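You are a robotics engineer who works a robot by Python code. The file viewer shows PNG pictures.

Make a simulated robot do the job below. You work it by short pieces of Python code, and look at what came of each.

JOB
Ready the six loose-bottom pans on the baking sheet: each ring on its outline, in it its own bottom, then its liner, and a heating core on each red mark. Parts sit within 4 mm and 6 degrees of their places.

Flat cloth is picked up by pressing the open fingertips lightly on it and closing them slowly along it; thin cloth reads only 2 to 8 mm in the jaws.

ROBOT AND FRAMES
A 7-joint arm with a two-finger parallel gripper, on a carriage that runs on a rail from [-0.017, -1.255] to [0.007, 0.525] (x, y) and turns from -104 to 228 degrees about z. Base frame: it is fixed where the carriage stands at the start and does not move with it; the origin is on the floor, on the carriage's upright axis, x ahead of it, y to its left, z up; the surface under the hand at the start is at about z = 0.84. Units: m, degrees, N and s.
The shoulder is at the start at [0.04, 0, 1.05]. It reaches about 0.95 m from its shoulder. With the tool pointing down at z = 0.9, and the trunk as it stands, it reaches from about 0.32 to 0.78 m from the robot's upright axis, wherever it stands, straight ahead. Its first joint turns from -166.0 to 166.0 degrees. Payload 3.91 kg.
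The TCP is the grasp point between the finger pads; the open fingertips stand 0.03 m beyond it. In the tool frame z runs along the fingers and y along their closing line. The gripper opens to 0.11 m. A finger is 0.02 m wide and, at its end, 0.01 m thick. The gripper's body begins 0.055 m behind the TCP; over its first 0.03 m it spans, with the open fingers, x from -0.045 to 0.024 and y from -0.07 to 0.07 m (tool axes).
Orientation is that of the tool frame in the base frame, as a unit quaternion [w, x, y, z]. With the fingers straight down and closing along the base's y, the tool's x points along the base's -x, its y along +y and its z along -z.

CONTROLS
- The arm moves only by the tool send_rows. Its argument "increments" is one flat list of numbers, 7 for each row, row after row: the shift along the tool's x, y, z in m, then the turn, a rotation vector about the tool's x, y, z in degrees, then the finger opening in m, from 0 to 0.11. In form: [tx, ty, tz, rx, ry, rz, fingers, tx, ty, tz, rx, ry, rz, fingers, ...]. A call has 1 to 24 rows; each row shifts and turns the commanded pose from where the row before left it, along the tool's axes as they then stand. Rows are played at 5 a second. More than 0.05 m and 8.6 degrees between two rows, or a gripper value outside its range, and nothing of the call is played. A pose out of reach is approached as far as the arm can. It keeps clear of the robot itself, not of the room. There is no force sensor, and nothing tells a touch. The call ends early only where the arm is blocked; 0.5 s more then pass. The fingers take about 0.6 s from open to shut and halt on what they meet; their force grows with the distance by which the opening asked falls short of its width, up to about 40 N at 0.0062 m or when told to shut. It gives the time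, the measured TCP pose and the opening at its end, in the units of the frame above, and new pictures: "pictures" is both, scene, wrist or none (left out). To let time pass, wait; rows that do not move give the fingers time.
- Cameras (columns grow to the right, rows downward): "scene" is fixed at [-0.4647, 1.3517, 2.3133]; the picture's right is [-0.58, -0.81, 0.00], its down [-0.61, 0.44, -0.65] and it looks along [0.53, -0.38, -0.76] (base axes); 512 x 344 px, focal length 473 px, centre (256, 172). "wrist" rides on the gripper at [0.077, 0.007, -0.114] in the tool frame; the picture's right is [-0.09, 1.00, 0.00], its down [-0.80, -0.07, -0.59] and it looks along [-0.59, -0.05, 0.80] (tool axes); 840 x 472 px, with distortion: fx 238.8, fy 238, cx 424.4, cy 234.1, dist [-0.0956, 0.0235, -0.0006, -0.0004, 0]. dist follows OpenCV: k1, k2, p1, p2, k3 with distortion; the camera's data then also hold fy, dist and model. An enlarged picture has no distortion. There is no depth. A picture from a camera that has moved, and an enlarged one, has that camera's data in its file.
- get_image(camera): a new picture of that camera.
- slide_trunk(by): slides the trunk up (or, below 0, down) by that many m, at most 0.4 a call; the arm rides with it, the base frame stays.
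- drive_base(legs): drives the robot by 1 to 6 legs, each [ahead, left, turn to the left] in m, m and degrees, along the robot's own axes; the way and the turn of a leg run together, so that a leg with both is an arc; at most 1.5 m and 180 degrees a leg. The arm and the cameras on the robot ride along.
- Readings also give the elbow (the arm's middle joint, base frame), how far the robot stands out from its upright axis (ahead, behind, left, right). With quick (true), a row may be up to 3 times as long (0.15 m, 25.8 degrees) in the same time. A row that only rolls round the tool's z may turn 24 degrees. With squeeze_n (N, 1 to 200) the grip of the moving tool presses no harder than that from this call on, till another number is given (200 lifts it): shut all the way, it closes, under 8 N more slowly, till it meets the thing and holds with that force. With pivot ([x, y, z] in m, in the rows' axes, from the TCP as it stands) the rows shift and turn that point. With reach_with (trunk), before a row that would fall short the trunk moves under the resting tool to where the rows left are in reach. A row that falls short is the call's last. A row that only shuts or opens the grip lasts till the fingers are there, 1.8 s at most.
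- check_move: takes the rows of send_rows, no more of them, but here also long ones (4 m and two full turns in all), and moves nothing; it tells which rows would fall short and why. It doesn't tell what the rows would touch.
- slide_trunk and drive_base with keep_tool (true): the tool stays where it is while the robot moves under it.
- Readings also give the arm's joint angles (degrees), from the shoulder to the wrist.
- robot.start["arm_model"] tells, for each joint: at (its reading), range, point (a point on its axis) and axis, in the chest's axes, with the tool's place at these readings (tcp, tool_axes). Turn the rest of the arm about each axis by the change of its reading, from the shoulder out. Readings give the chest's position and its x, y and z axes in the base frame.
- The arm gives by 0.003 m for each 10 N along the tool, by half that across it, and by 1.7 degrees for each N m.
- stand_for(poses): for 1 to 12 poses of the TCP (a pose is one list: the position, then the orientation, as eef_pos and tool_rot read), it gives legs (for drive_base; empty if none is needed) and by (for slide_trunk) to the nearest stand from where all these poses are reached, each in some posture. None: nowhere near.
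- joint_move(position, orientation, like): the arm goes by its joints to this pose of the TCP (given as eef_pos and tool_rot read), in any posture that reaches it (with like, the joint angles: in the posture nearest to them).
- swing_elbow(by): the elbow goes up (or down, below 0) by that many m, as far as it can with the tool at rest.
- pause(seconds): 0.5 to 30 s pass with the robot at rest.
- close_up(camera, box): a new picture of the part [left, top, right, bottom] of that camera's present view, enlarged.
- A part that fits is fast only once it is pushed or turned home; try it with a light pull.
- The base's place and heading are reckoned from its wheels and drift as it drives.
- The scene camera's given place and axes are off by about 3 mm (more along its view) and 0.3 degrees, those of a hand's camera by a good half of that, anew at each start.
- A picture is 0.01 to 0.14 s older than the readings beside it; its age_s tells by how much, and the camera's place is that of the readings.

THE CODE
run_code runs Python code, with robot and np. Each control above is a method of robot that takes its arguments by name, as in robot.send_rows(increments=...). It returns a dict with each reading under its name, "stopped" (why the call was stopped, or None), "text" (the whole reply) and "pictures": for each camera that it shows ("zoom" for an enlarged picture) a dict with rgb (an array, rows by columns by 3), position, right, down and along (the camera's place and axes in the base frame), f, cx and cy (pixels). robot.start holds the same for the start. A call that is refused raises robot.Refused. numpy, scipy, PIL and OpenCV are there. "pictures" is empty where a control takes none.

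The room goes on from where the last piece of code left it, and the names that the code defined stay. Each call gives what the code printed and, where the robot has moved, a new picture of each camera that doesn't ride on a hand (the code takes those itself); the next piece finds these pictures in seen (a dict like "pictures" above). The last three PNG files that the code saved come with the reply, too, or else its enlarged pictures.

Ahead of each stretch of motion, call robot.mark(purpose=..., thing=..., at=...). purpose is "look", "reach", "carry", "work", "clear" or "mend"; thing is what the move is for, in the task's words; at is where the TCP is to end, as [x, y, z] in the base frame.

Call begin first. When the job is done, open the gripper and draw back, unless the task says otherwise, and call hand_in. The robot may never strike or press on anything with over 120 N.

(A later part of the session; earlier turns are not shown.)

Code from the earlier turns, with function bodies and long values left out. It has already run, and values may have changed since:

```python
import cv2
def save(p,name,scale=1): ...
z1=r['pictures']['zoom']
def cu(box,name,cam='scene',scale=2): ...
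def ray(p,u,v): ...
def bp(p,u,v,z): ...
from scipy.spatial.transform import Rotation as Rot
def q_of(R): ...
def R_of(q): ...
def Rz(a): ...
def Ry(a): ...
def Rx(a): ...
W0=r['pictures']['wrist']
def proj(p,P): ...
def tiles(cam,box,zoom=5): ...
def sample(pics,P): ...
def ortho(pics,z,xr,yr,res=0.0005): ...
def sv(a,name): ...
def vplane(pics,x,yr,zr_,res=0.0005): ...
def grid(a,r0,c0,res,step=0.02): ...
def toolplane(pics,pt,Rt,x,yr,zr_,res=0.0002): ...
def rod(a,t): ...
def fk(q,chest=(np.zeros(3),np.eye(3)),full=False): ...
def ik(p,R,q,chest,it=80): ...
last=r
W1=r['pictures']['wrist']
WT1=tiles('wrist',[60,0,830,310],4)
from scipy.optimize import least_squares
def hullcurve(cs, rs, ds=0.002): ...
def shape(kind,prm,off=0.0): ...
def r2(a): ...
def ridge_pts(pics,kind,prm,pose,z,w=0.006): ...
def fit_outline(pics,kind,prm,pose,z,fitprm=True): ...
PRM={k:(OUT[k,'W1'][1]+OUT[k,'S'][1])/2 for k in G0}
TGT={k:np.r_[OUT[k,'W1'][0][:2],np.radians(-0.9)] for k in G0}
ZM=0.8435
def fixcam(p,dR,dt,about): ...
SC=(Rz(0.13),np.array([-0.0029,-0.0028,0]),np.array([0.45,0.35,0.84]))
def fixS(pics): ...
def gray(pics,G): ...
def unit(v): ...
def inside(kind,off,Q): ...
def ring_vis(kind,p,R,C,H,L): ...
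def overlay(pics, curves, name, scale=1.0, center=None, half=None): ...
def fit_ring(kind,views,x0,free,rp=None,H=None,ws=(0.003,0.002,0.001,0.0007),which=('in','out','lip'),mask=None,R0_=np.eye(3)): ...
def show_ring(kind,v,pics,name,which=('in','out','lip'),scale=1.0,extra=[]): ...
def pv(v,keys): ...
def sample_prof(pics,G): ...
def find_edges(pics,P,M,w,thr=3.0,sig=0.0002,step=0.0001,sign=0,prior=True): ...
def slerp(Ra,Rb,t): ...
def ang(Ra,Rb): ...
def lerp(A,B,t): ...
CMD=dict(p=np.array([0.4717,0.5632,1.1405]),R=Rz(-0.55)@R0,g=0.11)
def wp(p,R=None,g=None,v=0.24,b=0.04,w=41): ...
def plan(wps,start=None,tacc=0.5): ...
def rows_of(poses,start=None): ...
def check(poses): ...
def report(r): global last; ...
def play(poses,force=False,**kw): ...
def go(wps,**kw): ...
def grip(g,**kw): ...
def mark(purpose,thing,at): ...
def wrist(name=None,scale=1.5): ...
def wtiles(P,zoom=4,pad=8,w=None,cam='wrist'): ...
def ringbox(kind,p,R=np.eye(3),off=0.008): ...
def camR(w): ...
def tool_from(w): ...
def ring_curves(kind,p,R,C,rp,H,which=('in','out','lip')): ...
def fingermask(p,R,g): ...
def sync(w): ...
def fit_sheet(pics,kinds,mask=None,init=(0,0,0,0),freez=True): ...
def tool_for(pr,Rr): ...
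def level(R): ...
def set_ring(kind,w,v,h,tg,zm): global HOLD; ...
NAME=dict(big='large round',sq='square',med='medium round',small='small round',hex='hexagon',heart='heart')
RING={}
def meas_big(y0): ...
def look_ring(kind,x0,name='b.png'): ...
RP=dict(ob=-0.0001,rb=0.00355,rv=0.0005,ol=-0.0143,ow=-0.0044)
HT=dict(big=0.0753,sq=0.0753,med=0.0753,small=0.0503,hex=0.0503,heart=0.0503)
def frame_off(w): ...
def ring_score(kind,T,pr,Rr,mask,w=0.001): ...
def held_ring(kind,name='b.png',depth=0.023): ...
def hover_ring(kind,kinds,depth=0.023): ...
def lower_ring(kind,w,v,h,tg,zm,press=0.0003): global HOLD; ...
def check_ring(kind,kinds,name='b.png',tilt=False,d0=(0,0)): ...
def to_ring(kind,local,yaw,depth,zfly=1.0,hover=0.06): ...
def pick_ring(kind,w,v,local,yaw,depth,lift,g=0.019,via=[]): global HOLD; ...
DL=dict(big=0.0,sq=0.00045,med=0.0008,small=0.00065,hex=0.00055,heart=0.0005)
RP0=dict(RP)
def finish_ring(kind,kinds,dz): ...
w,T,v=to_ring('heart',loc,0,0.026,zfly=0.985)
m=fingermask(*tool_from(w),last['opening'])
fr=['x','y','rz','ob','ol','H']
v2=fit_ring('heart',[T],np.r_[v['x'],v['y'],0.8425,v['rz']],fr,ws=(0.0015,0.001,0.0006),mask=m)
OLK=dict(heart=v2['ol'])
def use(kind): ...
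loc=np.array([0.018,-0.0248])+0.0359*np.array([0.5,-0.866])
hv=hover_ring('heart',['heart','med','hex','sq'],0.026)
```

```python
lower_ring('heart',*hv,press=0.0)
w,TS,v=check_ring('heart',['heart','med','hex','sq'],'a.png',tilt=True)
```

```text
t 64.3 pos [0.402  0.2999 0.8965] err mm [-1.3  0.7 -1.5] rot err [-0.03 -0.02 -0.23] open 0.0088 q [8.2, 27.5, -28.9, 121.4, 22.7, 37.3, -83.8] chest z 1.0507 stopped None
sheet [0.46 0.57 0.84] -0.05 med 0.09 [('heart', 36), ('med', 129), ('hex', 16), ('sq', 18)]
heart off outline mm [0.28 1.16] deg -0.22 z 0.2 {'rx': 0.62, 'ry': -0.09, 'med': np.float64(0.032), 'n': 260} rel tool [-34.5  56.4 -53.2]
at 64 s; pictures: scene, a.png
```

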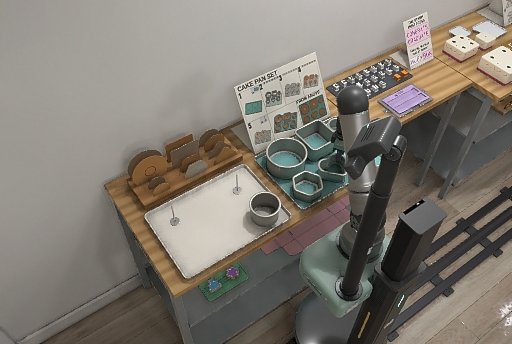

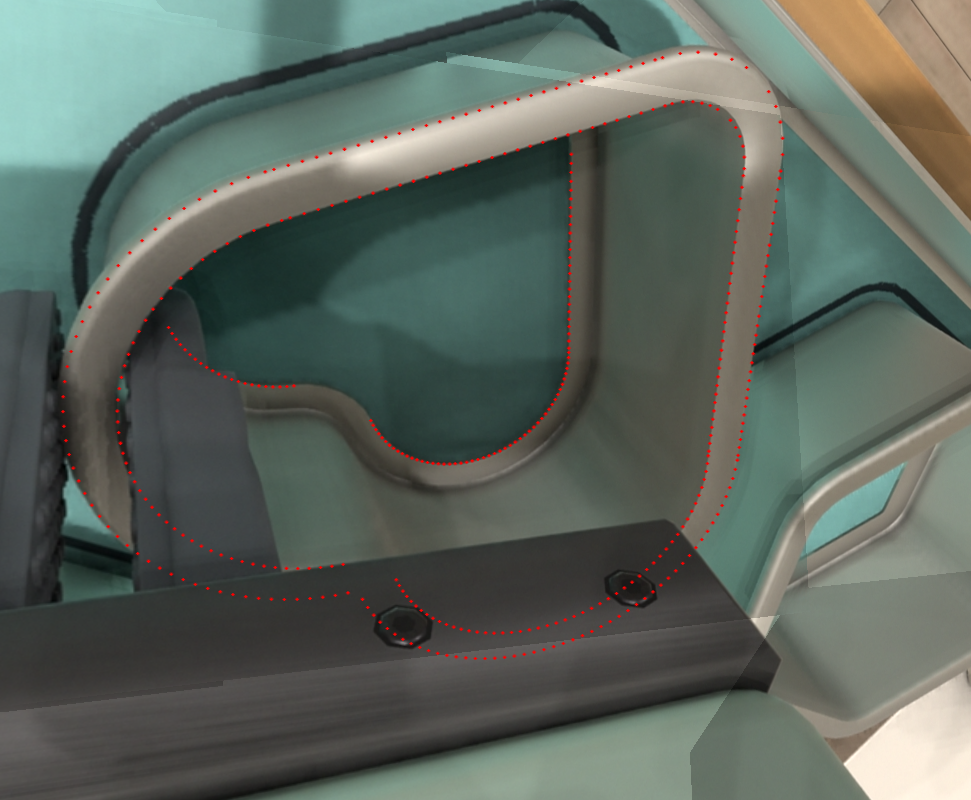

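```python
mark('clear','heart ring',CMD['p']+[0,0,0.05])
grip(0.016)
_=check_ring('heart',['heart','med','hex','sq'],'c.png')
assert np.linalg.norm(RING['heart'][:2]-TGT['heart'][:2])<0.002
use('med'); loc=0.0553*np.array([0.5,-0.866])
w,T,v=to_ring('med',loc,30,0.028,zfly=1.0,hover=0.055)
assert v['med']<0.15 and abs(v['z']-0.8435)<0.005 and v['n']>200
pick_ring('med',w,v,loc,30,0.028,0.075)
hv=hover_ring('med',['med','heart','sq','small'],0.028); save(hv[0],'a.png',1.5)
```

```text
t 64.9 pos [0.402  0.2999 0.8965] err mm [-1.3  0.7 -1.5] rot err [-0.   -0.13 -0.23] open 0.0159 q [8.3, 27.4, -28.8, 121.4, 22.8, 37.2, -83.9] chest z 1.0506 stopped None
sheet [0.4  0.51 0.79] -0.06 med 0.1 [('heart', 60), ('med', 129), ('hex', 19), ('sq', 18)]
heart off outline mm [0.27 0.75] deg -0.15 z 0.0 {'rx': 0.0, 'ry': 0.0, 'med': np.float64(0.062), 'n': 280} rel tool [-34.5  56.  -53.4]
t 68.0 pos [0.3863 0.6624 0.9737] err mm [-3.2 -0.3 -2.1] rot err [0.02 0.36 0.27] open 0.0189 q [-33.0, 8.9, -12.0, 128.9, 3.0, 42.6, -11.7] chest z 1.0506 stopped None
med {'x': 362.77, 'y': 709.48, 'z': 843.77, 'med': np.float64(0.124), 'n': 423}
frame [2.2 0.8 1.7]
t 69.2 pos [0.3893 0.6614 0.919 ] err mm [-2.4 -0.6 -3.1] rot err [0.02 0.36 0.27] open 0.0189 q [-34.6, 16.2, -14.3, 131.1, 7.5, 33.7, -16.1] chest z 1.0506 stopped None
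t 69.7 pos [0.3892 0.6616 0.919 ] err mm [-2.5 -0.4 -3.1] rot err [0.13 0.39 0.27] open 0.0082 q [-34.5, 16.2, -14.3, 131.1, 7.6, 33.7, -16.2] chest z 1.0506 stopped None
t 73.3 pos [0.3935 0.1595 0.9494] err mm [-0.9 -1.  -1.4] rot err [-0.09  0.33  0.27] open 0.0083 q [20.2, 32.3, -34.1, 103.6, 22.5, 51.1, -95.3] chest z 1.0503 stopped None
[4902, 4904, 3319, 2623] held {'x': 368.19, 'y': 202.09, 'z': 871.34, 'med': np.float64(0.063), 'n': 270} tilt [-2.04 -1.29  0.37] moved [ 2.8 -4.2 -0.9]
sheet [ 0.06 -0.22 -1.15] 0.16 med 0.08 [('med', 78), ('heart', 10), ('small', 5)]
to go [ -1.    5.9 -29. ]
at 73 s; pictures: scene, c.png, b.png, a.png
```

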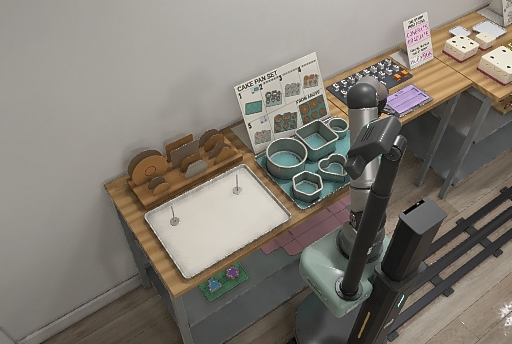

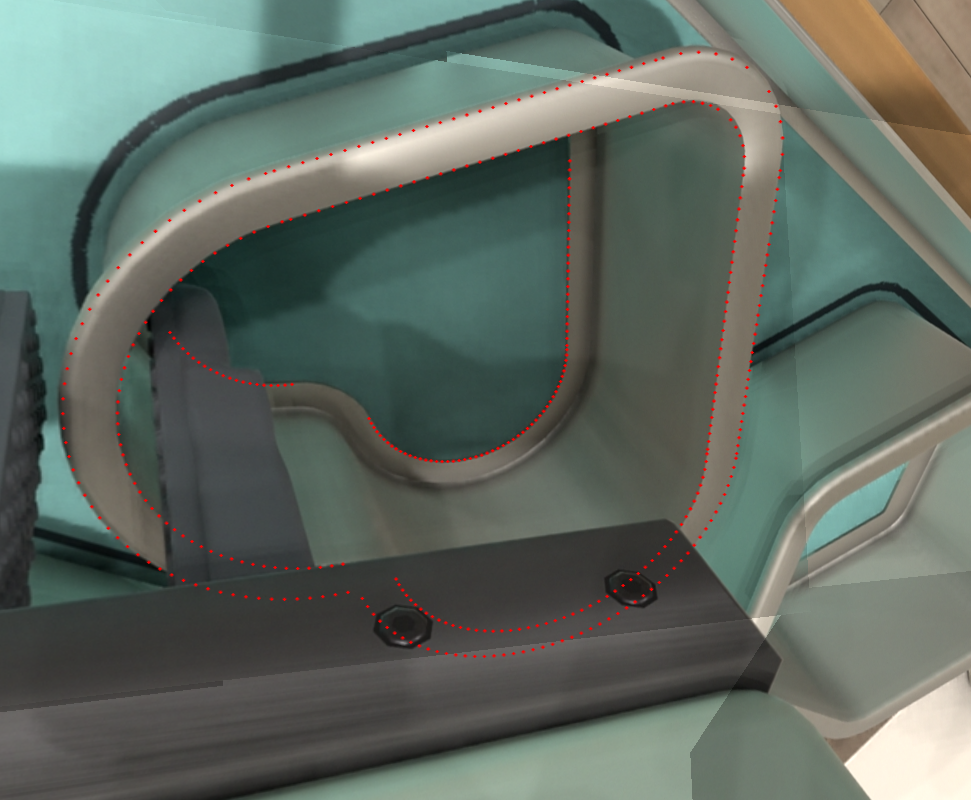

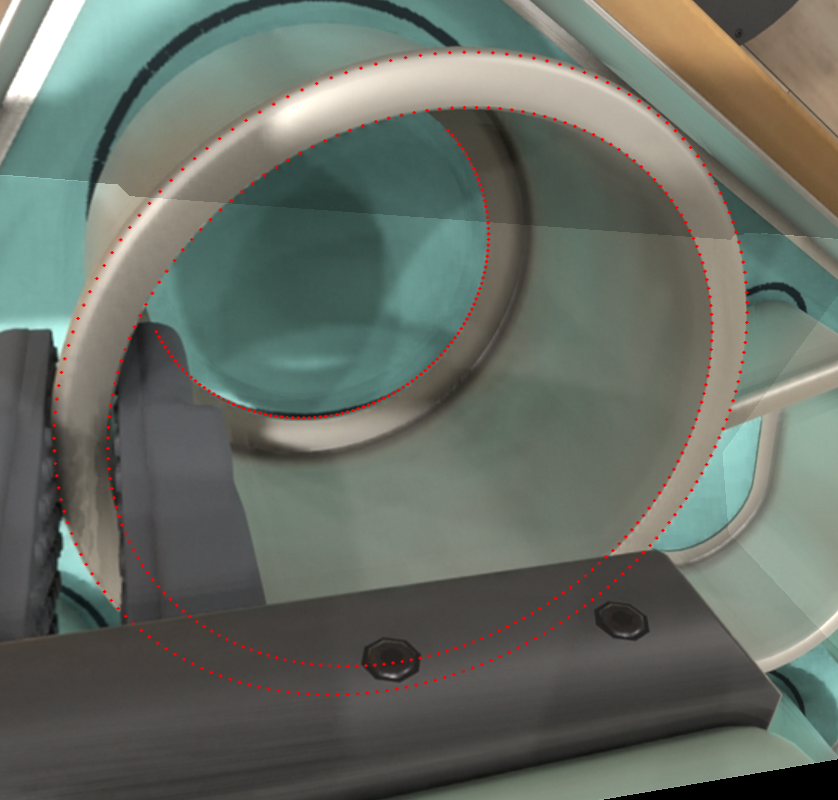

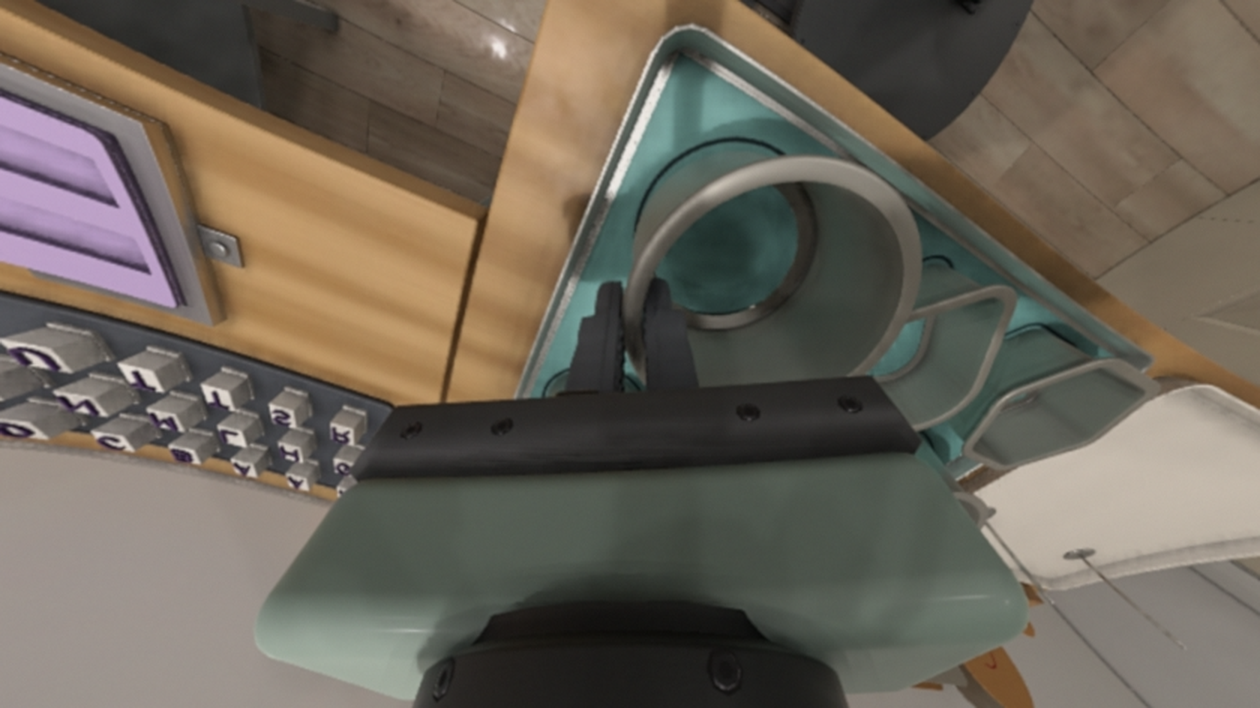

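```python
lower_ring('med',*hv,press=0.0)
w,TS,v=check_ring('med',['med','heart','hex','small'],'a.png',tilt=True)
sv(grid(ortho(TS,ZM,(0.29,0.44),(0.13,0.32),0.0002)*1.3,0.44,0.32,0.0002,0.01),'b.png')
```

```text
t 74.4 pos [0.395  0.1635 0.9188] err mm [-0.1 -0.2 -0.8] rot err [-0.18 -0.04 -0.04] open 0.0083 q [21.6, 35.7, -32.1, 103.4, 23.8, 50.4, -95.9] chest z 1.0505 stopped None
sheet [1.09 1.19 0.12] -0.05 med 0.1 [('med', 67), ('heart', 17), ('hex', 4), ('small', 0)]
med off outline mm [1.18 2.13] deg 0.0 z -0.0 {'rx': 0.39, 'ry': -0.14, 'med': np.float64(0.038), 'n': 271} rel tool [-26.9  47.1 -76.1]
at 74 s; pictures: scene, a.png, b.png
```

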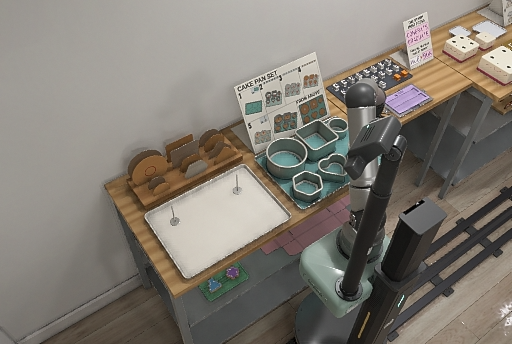

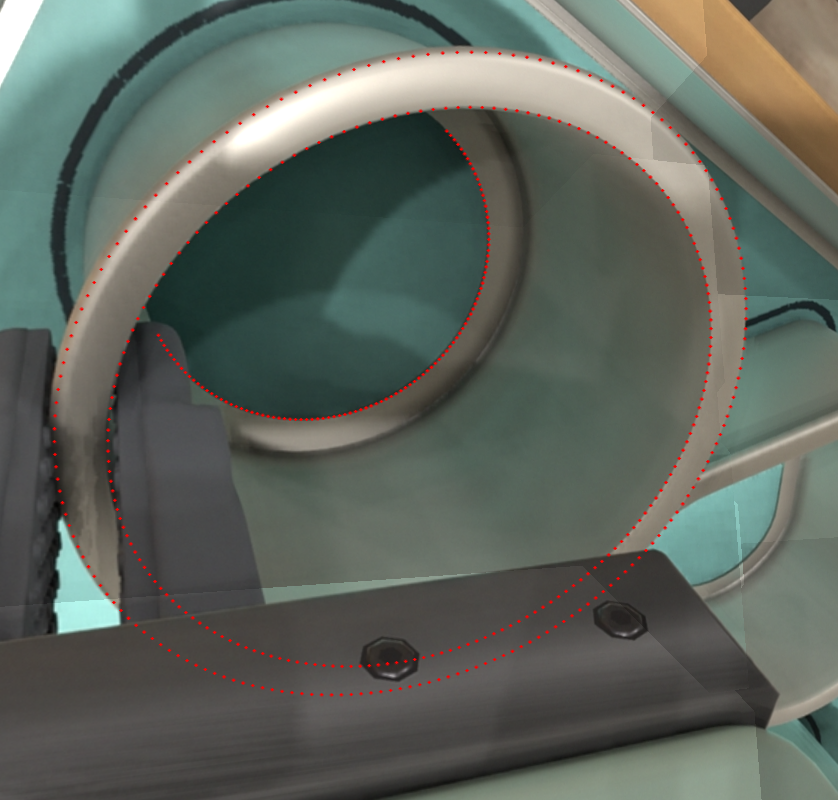

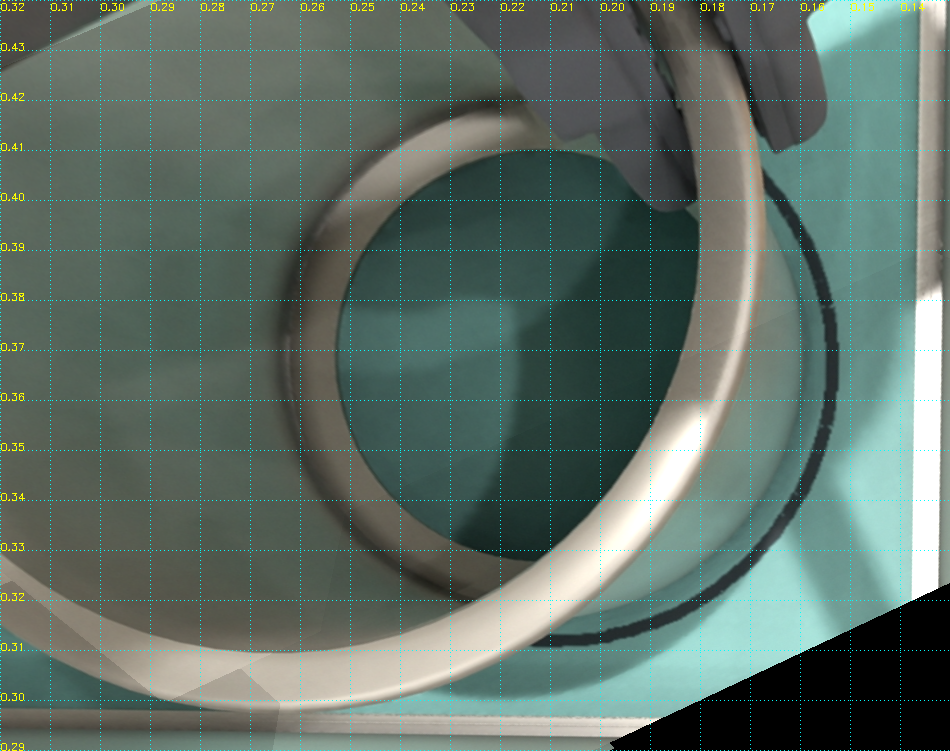

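```python
_=finish_ring('med',['med','heart','hex','small'],-0.0003)
print({k:((RING[k]-TGT[k])*[1000,1000,57.3]).round(1) for k in RING})
S1=fixS(tiles('scene',[118,122,245,208],6))
rows=[grid(vplane(S1,x,(0.60,1.08),(0.84,1.02),0.0004)*1.3,1.02,1.08,0.0004) for x in (0.670,0.7505)]
sv(np.vstack(rows),'a.png')
```

```text
t 74.9 pos [0.3951 0.1622 0.9194] err mm [ 1.1  0.5 -0.2] rot err [ 0.01  0.13 -0.15] open 0.0083 q [21.9, 35.7, -32.1, 103.3, 23.9, 50.6, -96.1] chest z 1.0503 stopped None
t 75.5 pos [0.3929 0.1621 0.9178] err mm [-1.1  0.4 -1.8] rot err [ 0.01  0.13 -0.15] open 0.0159 q [22.0, 35.8, -32.0, 103.3, 23.9, 50.4, -96.2] chest z 1.0502 stopped None
sheet [0.63 0.45 1.65] -0.01 med 0.08 [('med', 58), ('heart', 16), ('hex', 4)]
med off outline mm [0.12 0.27] deg 0.0 z 0.0 {'rx': 0.0, 'ry': 0.0, 'med': np.float64(0.115), 'n': 297} rel tool [-26.5  47.4 -74.7]
{'big': array([ 0.9, -1.2,  0. ]), 'sq': array([ 1.1,  1.2, -0.5]), 'small': array([-1.1, -1.4,  0. ]), 'hex': array([-0.3,  1. , -0.2]), 'heart': array([ 0.3,  0.7, -0.2]), 'med': array([0.1, 0.3, 0. ])}
at 76 s; pictures: scene, c.png, a.png
```

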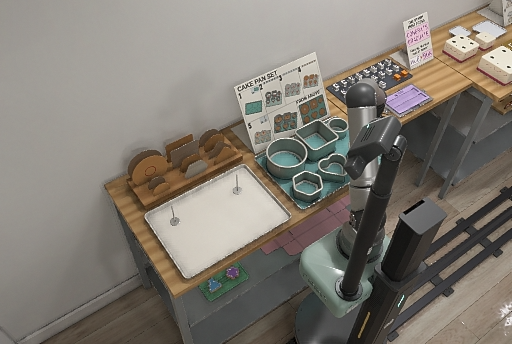

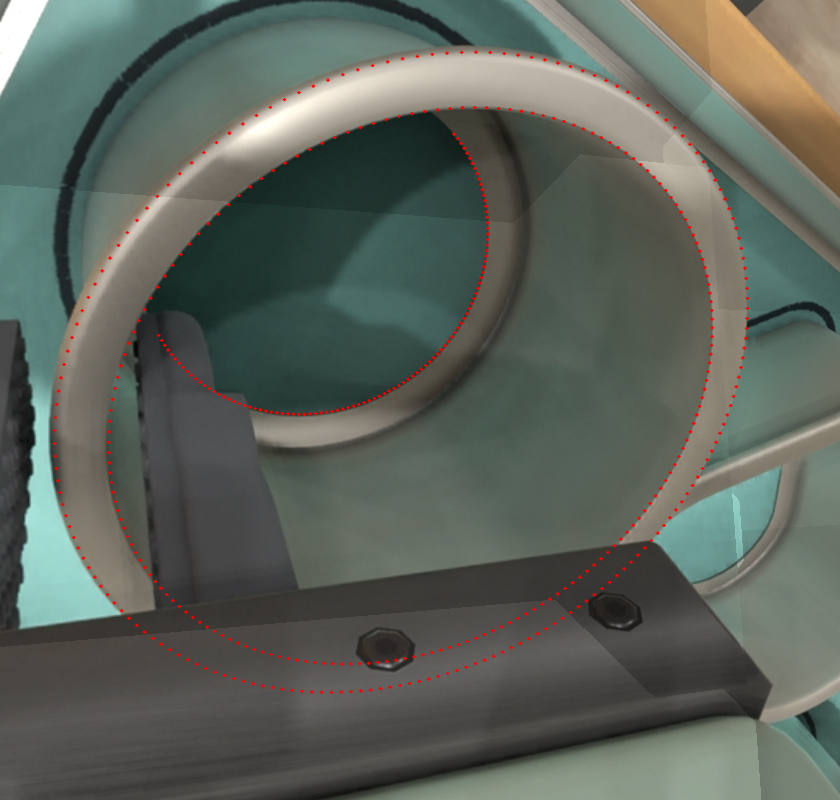

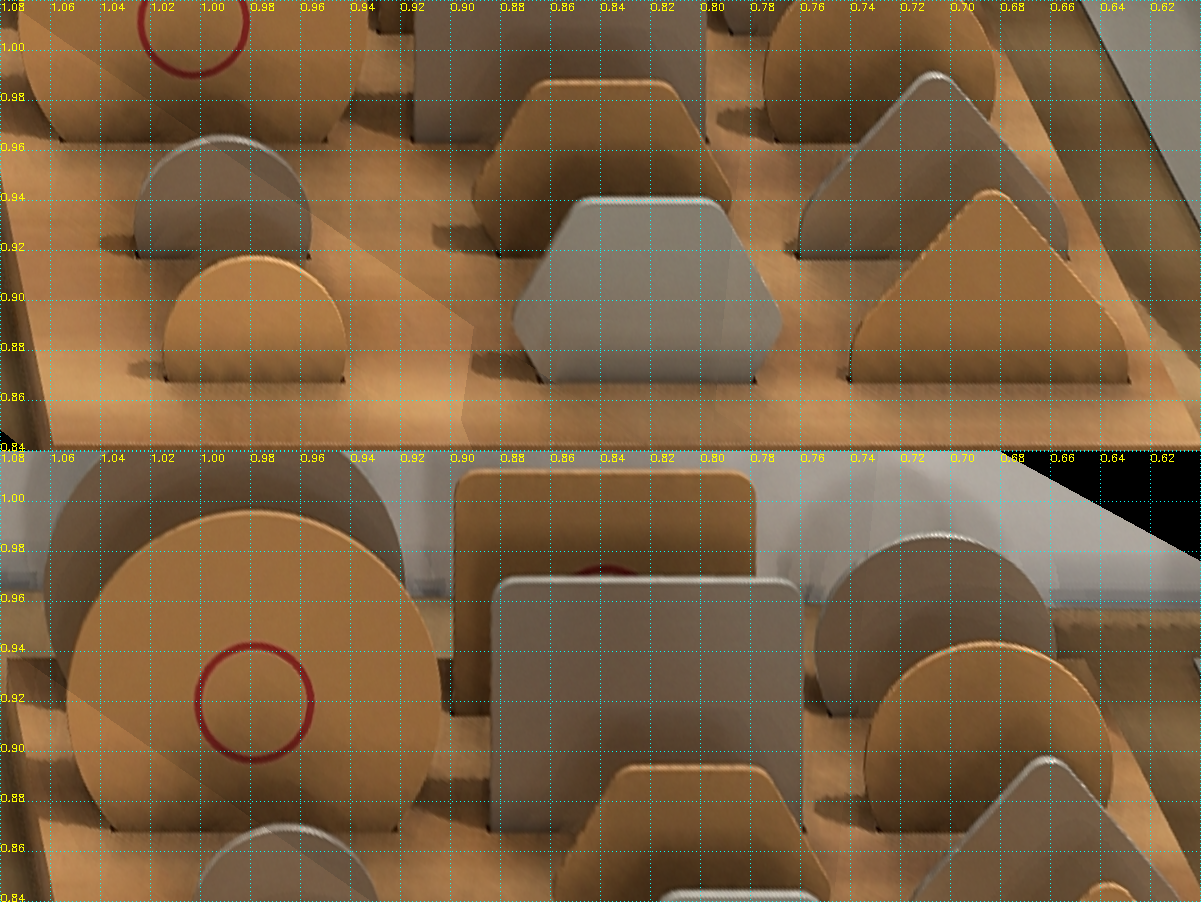

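```python
RK=Rz(-0.5)@np.array([[0,0,-1],[0,-1,0],[-1,0,0]],float)
PO={k:-(0.0044+DL[k]+0.0013) for k in DL}; TH=dict(B=0.002,L=0.0014)
def plate_curve(kind,p,R,C,off,t):
    P,N=shape(kind,PRM[kind],off); B=np.c_[P,np.zeros(len(P))]@R.T+p; N3=np.c_[N,np.zeros(len(N))]@R.T; T=np.cross(R[:,2],N3)
    m=unit(np.cross(T,B-C)); m*=np.sign((m*N3).sum(1))[:,None]
    return B+np.sign(m@R[:,2])[:,None]*R[:,2]*t/2,m
def fit_plate(kind,ty,views,p0,R0_,free,ws=(0.004,0.002,0.001),mask=None,off=None,prior=None):
    val=dict(x=p0[0],y=p0[1],z=p0[2],ra=0.,rb=0.,rn=0.,off=PO[kind] if off is None else off,t=TH[ty])
    def get(x):
        v=dict(val); v.update(zip(free,x)); return v,np.array([v['x'],v['y'],v['z']]),R0_@Rot.from_rotvec([v['ra'],v['rb'],v['rn']]).as_matrix()
    x=np.array([val[k] for k in free])
    for w in ws:
        v,p,R=get(x); obs=[]
        for pics in views:
            C=np.array(pics[0]['position']); P,M=plate_curve(kind,p,R,C,v['off'],v['t']); sc=np.linalg.norm(C-p)>1
            t,ok,g=find_edges(pics,P,M,max(w,0.0012) if sc else w,sig=0.0004 if sc else 0.0002,thr=8)
            if mask is not None: ok&=mask(P,C)
            obs.append((C,P+M*t[:,None],M,ok))
        def res(x):
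            v,p,R=get(x); r=[((plate_curve(kind,p,R,C,v['off'],v['t'])[0]-Q)*M).sum(1)[ok]*1000 for C,Q,M,ok in obs]
            return np.concatenate(r+([prior(v,p,R)] if prior else []))
        s=least_squares(res,x,loss='cauchy',f_scale=max(w*150,0.15),x_scale=0.001); x=s.x
    v,p,R=get(x); v.update(p=p,R=R,med=np.median(np.abs(s.fun)),n=len(s.fun)); return v
PL0=dict(smallL=(0.670,0.978,0.881),smallB=(0.710,0.978,0.881),bigL=(0.7505,0.978,0.9195),bigB=(0.791,0.978,0.9195),hexB=(0.670,0.821,0.893),hexL=(0.710,0.821,0.893),sqB=(0.7505,0.821,0.907),sqL=(0.791,0.821,0.907),heartL=(0.669,0.684,0.8935),heartB=(0.709,0.684,0.8935),medL=(0.7495,0.685,0.894),medB=(0.790,0.685,0.894))
PL={}
def rackmask(name,present):
    def f(P,C):
        ok=P[:,2]>0.871
        for o in present:
            if o==name: continue
            p=np.array(PL[o]['p'] if o in PL else PL0[o]); t=(p[0]-C[0])/(P[:,0]-C[0]); Q=C+(P-C)*t[:,None]
            ok&=~((t<0.995)&(t>0)&(inside(o[:-1],PO[o[:-1]],((Q-p)@RK)[:,:2])<0.002))
        return ok
    return f
cur=[]
for nm,p0 in PL0.items():
    k,ty=nm[:-1],nm[-1]
    v=fit_plate(k,ty,[S1],p0,RK,['y','z','off'],mask=rackmask(nm,PL0)); PL[nm]=v
    print(nm,pv(v,['x','y','z','off']),'bottom',round(v['z']-shape(k,PRM[k],v['off'])[0][:,0].max(),4))
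    cur.append((plate_curve(k,v['p'],v['R'],S1[0]['position'],v['off'],v['t'])[0],(255,0,0) if ty=='B' else (0,0,255)))
overlay(S1,cur,'a.png',1.2)
overlay(WT1,[(plate_curve(nm[:-1],v['p'],v['R'],WT1[0]['position'],v['off'],v['t'])[0],(255,0,0) if nm[-1]=='B' else (0,0,255)) for nm,v in PL.items()],'b.png',1.2);
```

```text
smallL {'x': 670.0, 'y': 977.93, 'z': 880.98, 'off': -6.98, 'med': np.float64(0.072), 'n': 98} bottom 0.8447
smallB {'x': 710.0, 'y': 978.62, 'z': 881.29, 'off': -6.84, 'med': np.float64(0.134), 'n': 100} bottom 0.8449
bigL {'x': 750.5, 'y': 978.0, 'z': 921.76, 'off': -6.66, 'med': np.float64(0.106), 'n': 121} bottom 0.8478
bigB {'x': 791.0, 'y': 977.99, 'z': 918.18, 'off': -5.73, 'med': np.float64(0.109), 'n': 99} bottom 0.8433
hexB {'x': 670.0, 'y': 821.19, 'z': 891.98, 'off': -6.31, 'med': np.float64(0.135), 'n': 97} bottom 0.8438
hexL {'x': 710.0, 'y': 821.27, 'z': 892.42, 'off': -6.24, 'med': np.float64(0.143), 'n': 93} bottom 0.8442
sqB {'x': 750.5, 'y': 821.58, 'z': 907.12, 'off': -6.55, 'med': np.float64(0.149), 'n': 108} bottom 0.8453
sqL {'x': 791.0, 'y': 821.54, 'z': 905.11, 'off': -6.47, 'med': np.float64(0.127), 'n': 91} bottom 0.8432
heartL {'x': 669.0, 'y': 684.95, 'z': 893.34, 'off': -6.96, 'med': np.float64(0.15), 'n': 101} bottom 0.8452
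heartB {'x': 709.0, 'y': 685.08, 'z': 893.46, 'off': -6.66, 'med': np.float64(0.093), 'n': 97} bottom 0.845
medL {'x': 749.5, 'y': 685.0, 'z': 894.82, 'off': -6.43, 'med': np.float64(0.139), 'n': 112} bottom 0.8452
medB {'x': 790.0, 'y': 683.95, 'z': 891.4, 'off': -5.85, 'med': np.float64(0.139), 'n': 95} bottom 0.8412
at 76 s; pictures: a.png, b.png
```

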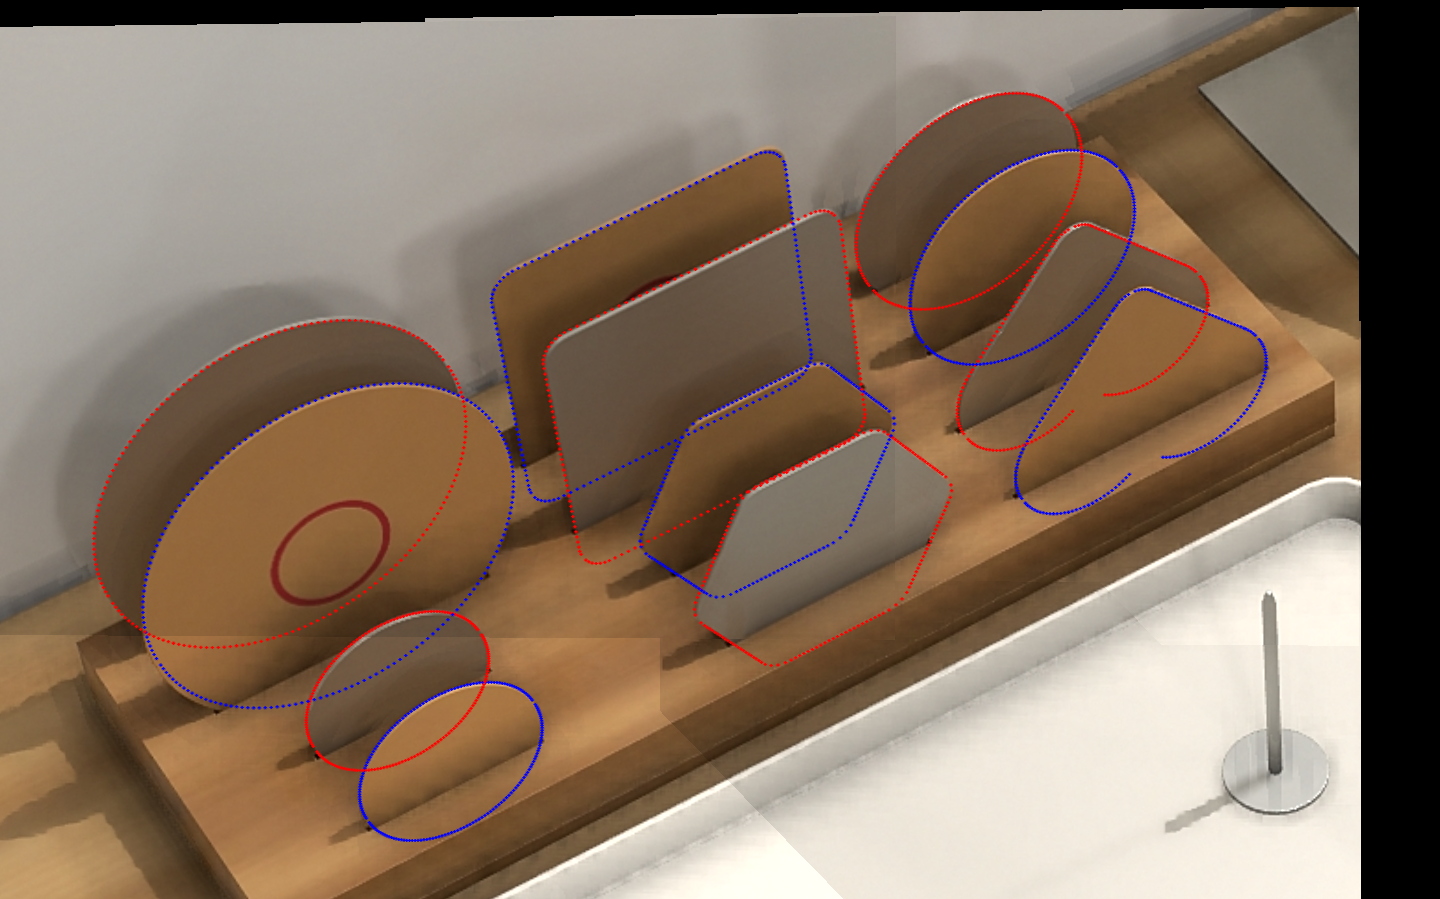

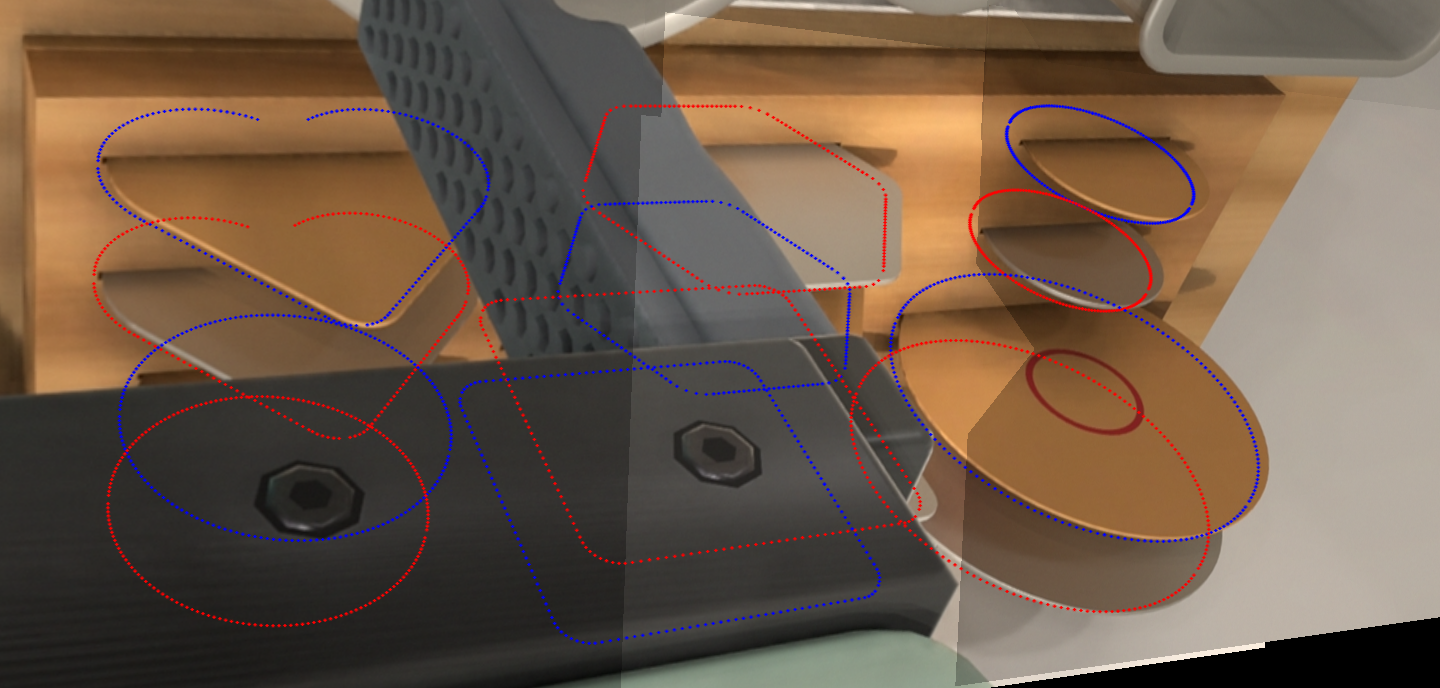

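```python
m1=fingermask(*tool_from(W1),0.11)
for nm in ['smallL','smallB','bigL','bigB','heartL','hexB']:
    k,ty=nm[:-1],nm[-1]; rm=rackmask(nm,PL0)
    v=fit_plate(k,ty,[S1,WT1],PL[nm]['p']+[-0.001,0.002,0.001],RK,['x','y','z'],ws=(0.004,0.003,0.002,0.001),mask=lambda P,C:rm(P,C)&(m1(P,C) if C[0]>0 else True),off=PO[k]-0.0002)
    print(nm,pv(v,['x','y','z']),((v['p']-PL[nm]['p'])*1000).round(1))
# card corners
def tri(cams,uvs):
    A=np.zeros((3,3));b=np.zeros(3)
    for c,(u,v_) in zip(cams,uvs):
        if 'dist' in c:
            K=np.array([[c['f'],0,c['cx']],[0,c['fy'],c['cy']],[0,0,1]]); x,y=cv2.undistortPoints(np.array([[[u,v_]]],float),K,np.array(c['dist']))[0,0]; d=c['along']+x*c['right']+y*c['down']
        else: d=ray(c,u,v_)
        d=unit(d); M=np.eye(3)-np.outer(d,d); A+=M; b+=M@c['position']
    return np.linalg.solve(A,b)
z1f=fixcam(z1,*SC)
print('card top left',tri([z1f,W0],[(103,126),(1178/1.5,547/1.5)]),'bottom left',bp(z1f,167,327,0.84),'back foot',bp(z1f,92,250,0.84))
```

```text
smallL {'x': 665.77, 'y': 979.3, 'z': 885.49, 'med': np.float64(0.127), 'n': 218} [-4.2  1.4  4.5]
smallB {'x': 706.1, 'y': 979.64, 'z': 885.39, 'med': np.float64(0.127), 'n': 217} [-3.9  1.   4.1]
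bigL {'x': 747.85, 'y': 979.51, 'z': 923.22, 'med': np.float64(0.399), 'n': 206} [-2.7  1.5  1.5]
bigB {'x': 786.55, 'y': 979.27, 'z': 922.98, 'med': np.float64(0.13), 'n': 127} [-4.5  1.3  4.8]
heartL {'x': 666.6, 'y': 686.43, 'z': 895.4, 'med': np.float64(0.132), 'n': 135} [-2.4  1.5  2.1]
hexB {'x': 665.54, 'y': 823.21, 'z': 897.38, 'med': np.float64(0.112), 'n': 156} [-4.5  2.   5.4]
card top left [0.78904514 0.55190193 1.10653476] bottom left [0.64494591 0.55073097 0.84      ] back foot [0.83800183 0.55037629 0.84      ]
at 76 s; pictures: none, as the robot has not moved
```

```python
ZB=0.8487
COLY=dict(small=0.9795,big=0.9795,hex=0.823,sq=0.823,heart=0.6865,med=0.6865)
ROW=dict(smallL=0,smallB=1,bigL=2,bigB=3,hexB=0,hexL=1,sqB=2,sqL=3,heartL=0,heartB=1,medL=2,medB=3)
PO={k:-(0.0044+DL[k]+0.0015) for k in DL}
PC={nm:np.array([0.6662+0.0402*ROW[nm]+(COLY[nm[:-1]]-0.9795)*0.006,COLY[nm[:-1]],ZB+shape(nm[:-1],PRM[nm[:-1]],PO[nm[:-1]])[0][:,0].max()]) for nm in ROW}
RK=Rz(-0.45)@np.array([[0,0,-1],[0,-1,0],[-1,0,0]],float)
PRESENT=set(ROW)
def boxpts(x,y,z,s=0.005):
    g=[np.linspace(a,b,max(2,int(np.ceil((b-a)/s))+1)) for a,b in(x,y,z)]; G=np.stack(np.meshgrid(*g,indexing='ij'),-1).reshape(-1,3)
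    e=np.zeros(len(G),bool)
    for i,(a,b) in enumerate((x,y,z)): e|=np.isclose(G[:,i],a)|np.isclose(G[:,i],b)
    return G[e]
def grip_boxes(g):
    B={}
    for s,n in((1,'+'),(-1,'-')):
        B['tip'+n]=((-.01,.01),sorted((s*g/2,s*(g/2+.01))),(0,.03)); B['fin'+n]=((-.01,.01),sorted((s*g/2,s*(g/2+.015))),(-.055,0))
    yb=max(0.059,g/2+0.016)
    B['body']=((-.026,.024),(-yb,yb),(-.108,-.055)); B['motor']=((-.045,-.02),(-.04,.04),(-.11,-.055)); B['flange']=((-.04,.04),(-.04,.04),(-.17,-.108)); B['cam']=((.055,.108),(-.018,.032),(-.15,-.10))
    return B
def box_d(Q,b):
    lo=np.array([c[0] for c in b]);hi=np.array([c[1] for c in b]); d=np.maximum(lo-Q,Q-hi); return np.linalg.norm(np.maximum(d,0),axis=1)+np.minimum(d.max(1),0)
def densify(P,ds):
    P2=np.vstack([P,P[:1]]); s=np.r_[0,np.cumsum(np.linalg.norm(np.diff(P2,axis=0),axis=1))]; t=np.arange(0,s[-1],ds); return np.c_[np.interp(t,s,P2[:,0]),np.interp(t,s,P2[:,1])]
def ring_pose(k): return np.r_[RING[k][:2],ZM],Rz(np.degrees(RING[k][2]))
CORES=[np.array([0.5235,0.7255]),np.array([0.536,1.001])]
def obstacles():
    O={}
    for k in RING:
        p,R=ring_pose(k); pts=[]
        for off,z in((-0.0042,-0.0005),(-0.0025,0.001),(0.002,0.001),(0.0034,-0.0005),(-0.0044,-0.005),(-0.0044,-0.012),(-0.0044,-0.02),(-0.0044,-0.03)):
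            P=densify(shape(k,PRM[k],off-DL[k])[0],0.002 if z>-0.004 else 0.004); pts.append(np.c_[P,np.full(len(P),HT[k]+z)]@R.T+p)
        O['ring '+k]=np.vstack(pts)
    for nm in PRESENT:
        P=densify(shape(nm[:-1],PRM[nm[:-1]],PO[nm[:-1]])[0],0.003); P=np.vstack([P,P[::2]*0.75,P[::3]*0.5]); O[nm]=np.c_[P,np.zeros(len(P))]@RK.T+PC[nm]
    O['rack']=boxpts((0.646,0.808),(0.615,1.066),(0.87,0.873),0.01)
    t,y=np.meshgrid(np.linspace(0,1,30),np.linspace(0.125,0.553,40)); t=t.ravel();y=y.ravel()
    O['card']=np.vstack([np.c_[0.642+0.147*t,y,0.84+0.268*t],np.c_[0.838-0.049*t,y,0.84+0.268*t]])
    O['cores']=np.vstack([np.c_[np.tile(c,(20,1)),np.linspace(0.85,0.948,20)] for c in CORES]) if CORES else np.array([[9,9,9.]])
    y,z=np.meshgrid(np.arange(0,1.2,0.02),np.arange(0.84,1.4,0.02)); O['wall']=np.c_[np.full(y.size,0.875),y.ravel(),z.ravel()]
    x,y=np.meshgrid(np.arange(0.265,0.87,0.02),np.arange(-0.2,1.16,0.02)); O['table']=np.c_[x.ravel(),y.ravel(),np.full(x.size,0.858)]
    return O
def seg_d(Q,a,b):
    t=np.clip((Q-a)@(b-a)/((b-a)@(b-a)),0,1); return np.linalg.norm(Q-a-t[:,None]*(b-a),axis=1)
def chest(z=None): return (np.array([0.0065,0.5285,last['chest position'][2] if z is None else z]),Rz(-0.505))
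def clearance(p,R,g,O,q=None,skip=(),cz=None,n=3):
    out=[]; B=grip_boxes(g); wr=p-R[:,2]*0.205
    if q is not None: pts=fk(q,chest(cz),True)[2]
    for on,Q in O.items():
        if on in skip: continue
        near=np.linalg.norm(Q-p,axis=1)<0.24
        if near.any():
            L=(Q[near]-p)@R
            for bn,b in B.items(): out.append((box_d(L,b).min(),bn,on))
        out.append((np.linalg.norm(Q-wr,axis=1).min()-0.046,'wrist',on))
        if q is not None: out.append((seg_d(Q,pts[3],wr).min()-0.05,'forearm',on)); out.append((seg_d(Q,pts[1],pts[3]).min()-0.06,'upper',on))
    out.sort(); return [(round(d*1000,1),a,b) for d,a,b in out[:n]]
def edge_point(kind,o,d):   # from local point o along local direction d to the plate's edge
    P=densify(shape(kind,PRM[kind],PO[kind])[0],0.0002)-o; lat=np.abs(P@np.array([-d[1],d[0]]))+(P@d<0); return P[lat.argmin()]+o
def hold_of(kind,alpha,ov,o=(0,0),flip=False):
    a=np.radians(alpha); d=np.array([np.cos(a),-np.sin(a)]); E=edge_point(kind,np.array(o,float),-d); t=np.r_[E+d*(ov-0.03),0]
    z=np.r_[d,0]; y=np.array([0,0,1. if flip else -1.]); Rl=np.c_[np.cross(y,z),y,z]
    return dict(p=-Rl.T@t,R=Rl.T,ov=ov,kind=kind)        # plate in the tool frame
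def pick_pose(pc,H,beta=0,Rk=None):
    R=(RK if Rk is None else Rk)@H['R'].T; p=pc-R@H['p']; piv=p+R[:,2]*(0.03-H['ov']/2)
    D=Rot.from_rotvec(R[:,0]*np.radians(beta)*np.sign(np.cross(R[:,0],R[:,2])[0])).as_matrix()
    return piv+D@(p-piv),D@R
def seat(kind,head,th,spin,t=0.002,floor=0.0015,wallc=0.0):
    # plate pose in the ring frame: spun by a symmetry, tilted down towards head, pushed forward to the wall
    h=np.array([np.cos(np.radians(head)),np.sin(np.radians(head)),0]); R=Rot.from_rotvec(np.cross([0,0,1],h)*np.radians(th)).as_matrix()@Rz(spin)
    P=densify(shape(kind,PRM[kind],PO[kind])[0],0.002); Q=np.vstack([np.c_[P,np.full(len(P),s*t/2)] for s in(-1,1)])@R.T; z0=floor-Q[:,2].min(); low=Q[Q[:,2].argmin()]
    Q=Q[Q[:,2]+z0<HT[kind]]; W=-(0.0044+DL[kind])-wallc; lat=np.cross([0,0,1],h); best=None
    for l in (np.arange(-0.012,0.0121,0.001) if (kind=='heart' and head%180) else [0]):
        for s in np.arange(0.05,-0.005,-0.00025):
            if inside(kind,W,(Q+h*s+lat*l)[:,:2]).max()<0:
                if best is None or s>best[0]: best=(s,l)
                break
    s,l=best; c=h*s+lat*l+[0,0,z0]; use(kind)
    return c,R,inside(kind,RP['ol'],(c+low)[None,:2])[0]
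for k,hd,ths in(('hex',90,(34,38,42)),('hex',0,(34,38)),('heart',0,(36,40,45)),('heart',30,(36,40)),('heart',-40,(36,40)),('sq',90,(45,55)),('big',0,(30,32,35)),('med',0,(42,44,46,48)),('small',0,(42,45,48))):
    print(k,hd,[(th,round(seat(k,hd,th,0)[2]*1000,1)) for th in ths])
```

```text
hex 90 [(34, np.float64(4.9)), (38, np.float64(3.9)), (42, np.float64(2.7))]
hex 0 [(34, np.float64(2.9)), (38, np.float64(1.1))]
heart 0 [(36, np.float64(0.4)), (40, np.float64(0.0)), (45, np.float64(-0.4))]
heart 30 [(36, np.float64(-2.7)), (40, np.float64(-3.5))]
heart -40 [(36, np.float64(-3.5)), (40, np.float64(-4.9))]
sq 90 [(45, np.float64(7.8)), (55, np.float64(6.6))]
big 0 [(30, np.float64(4.9)), (32, np.float64(3.8)), (35, np.float64(2.3))]
med 0 [(42, np.float64(2.6)), (44, np.float64(1.6)), (46, np.float64(0.6)), (48, np.float64(-0.4))]
small 0 [(42, np.float64(4.6)), (45, np.float64(3.7)), (48, np.float64(2.5))]
at 76 s; pictures: none, as the robot has not moved
```

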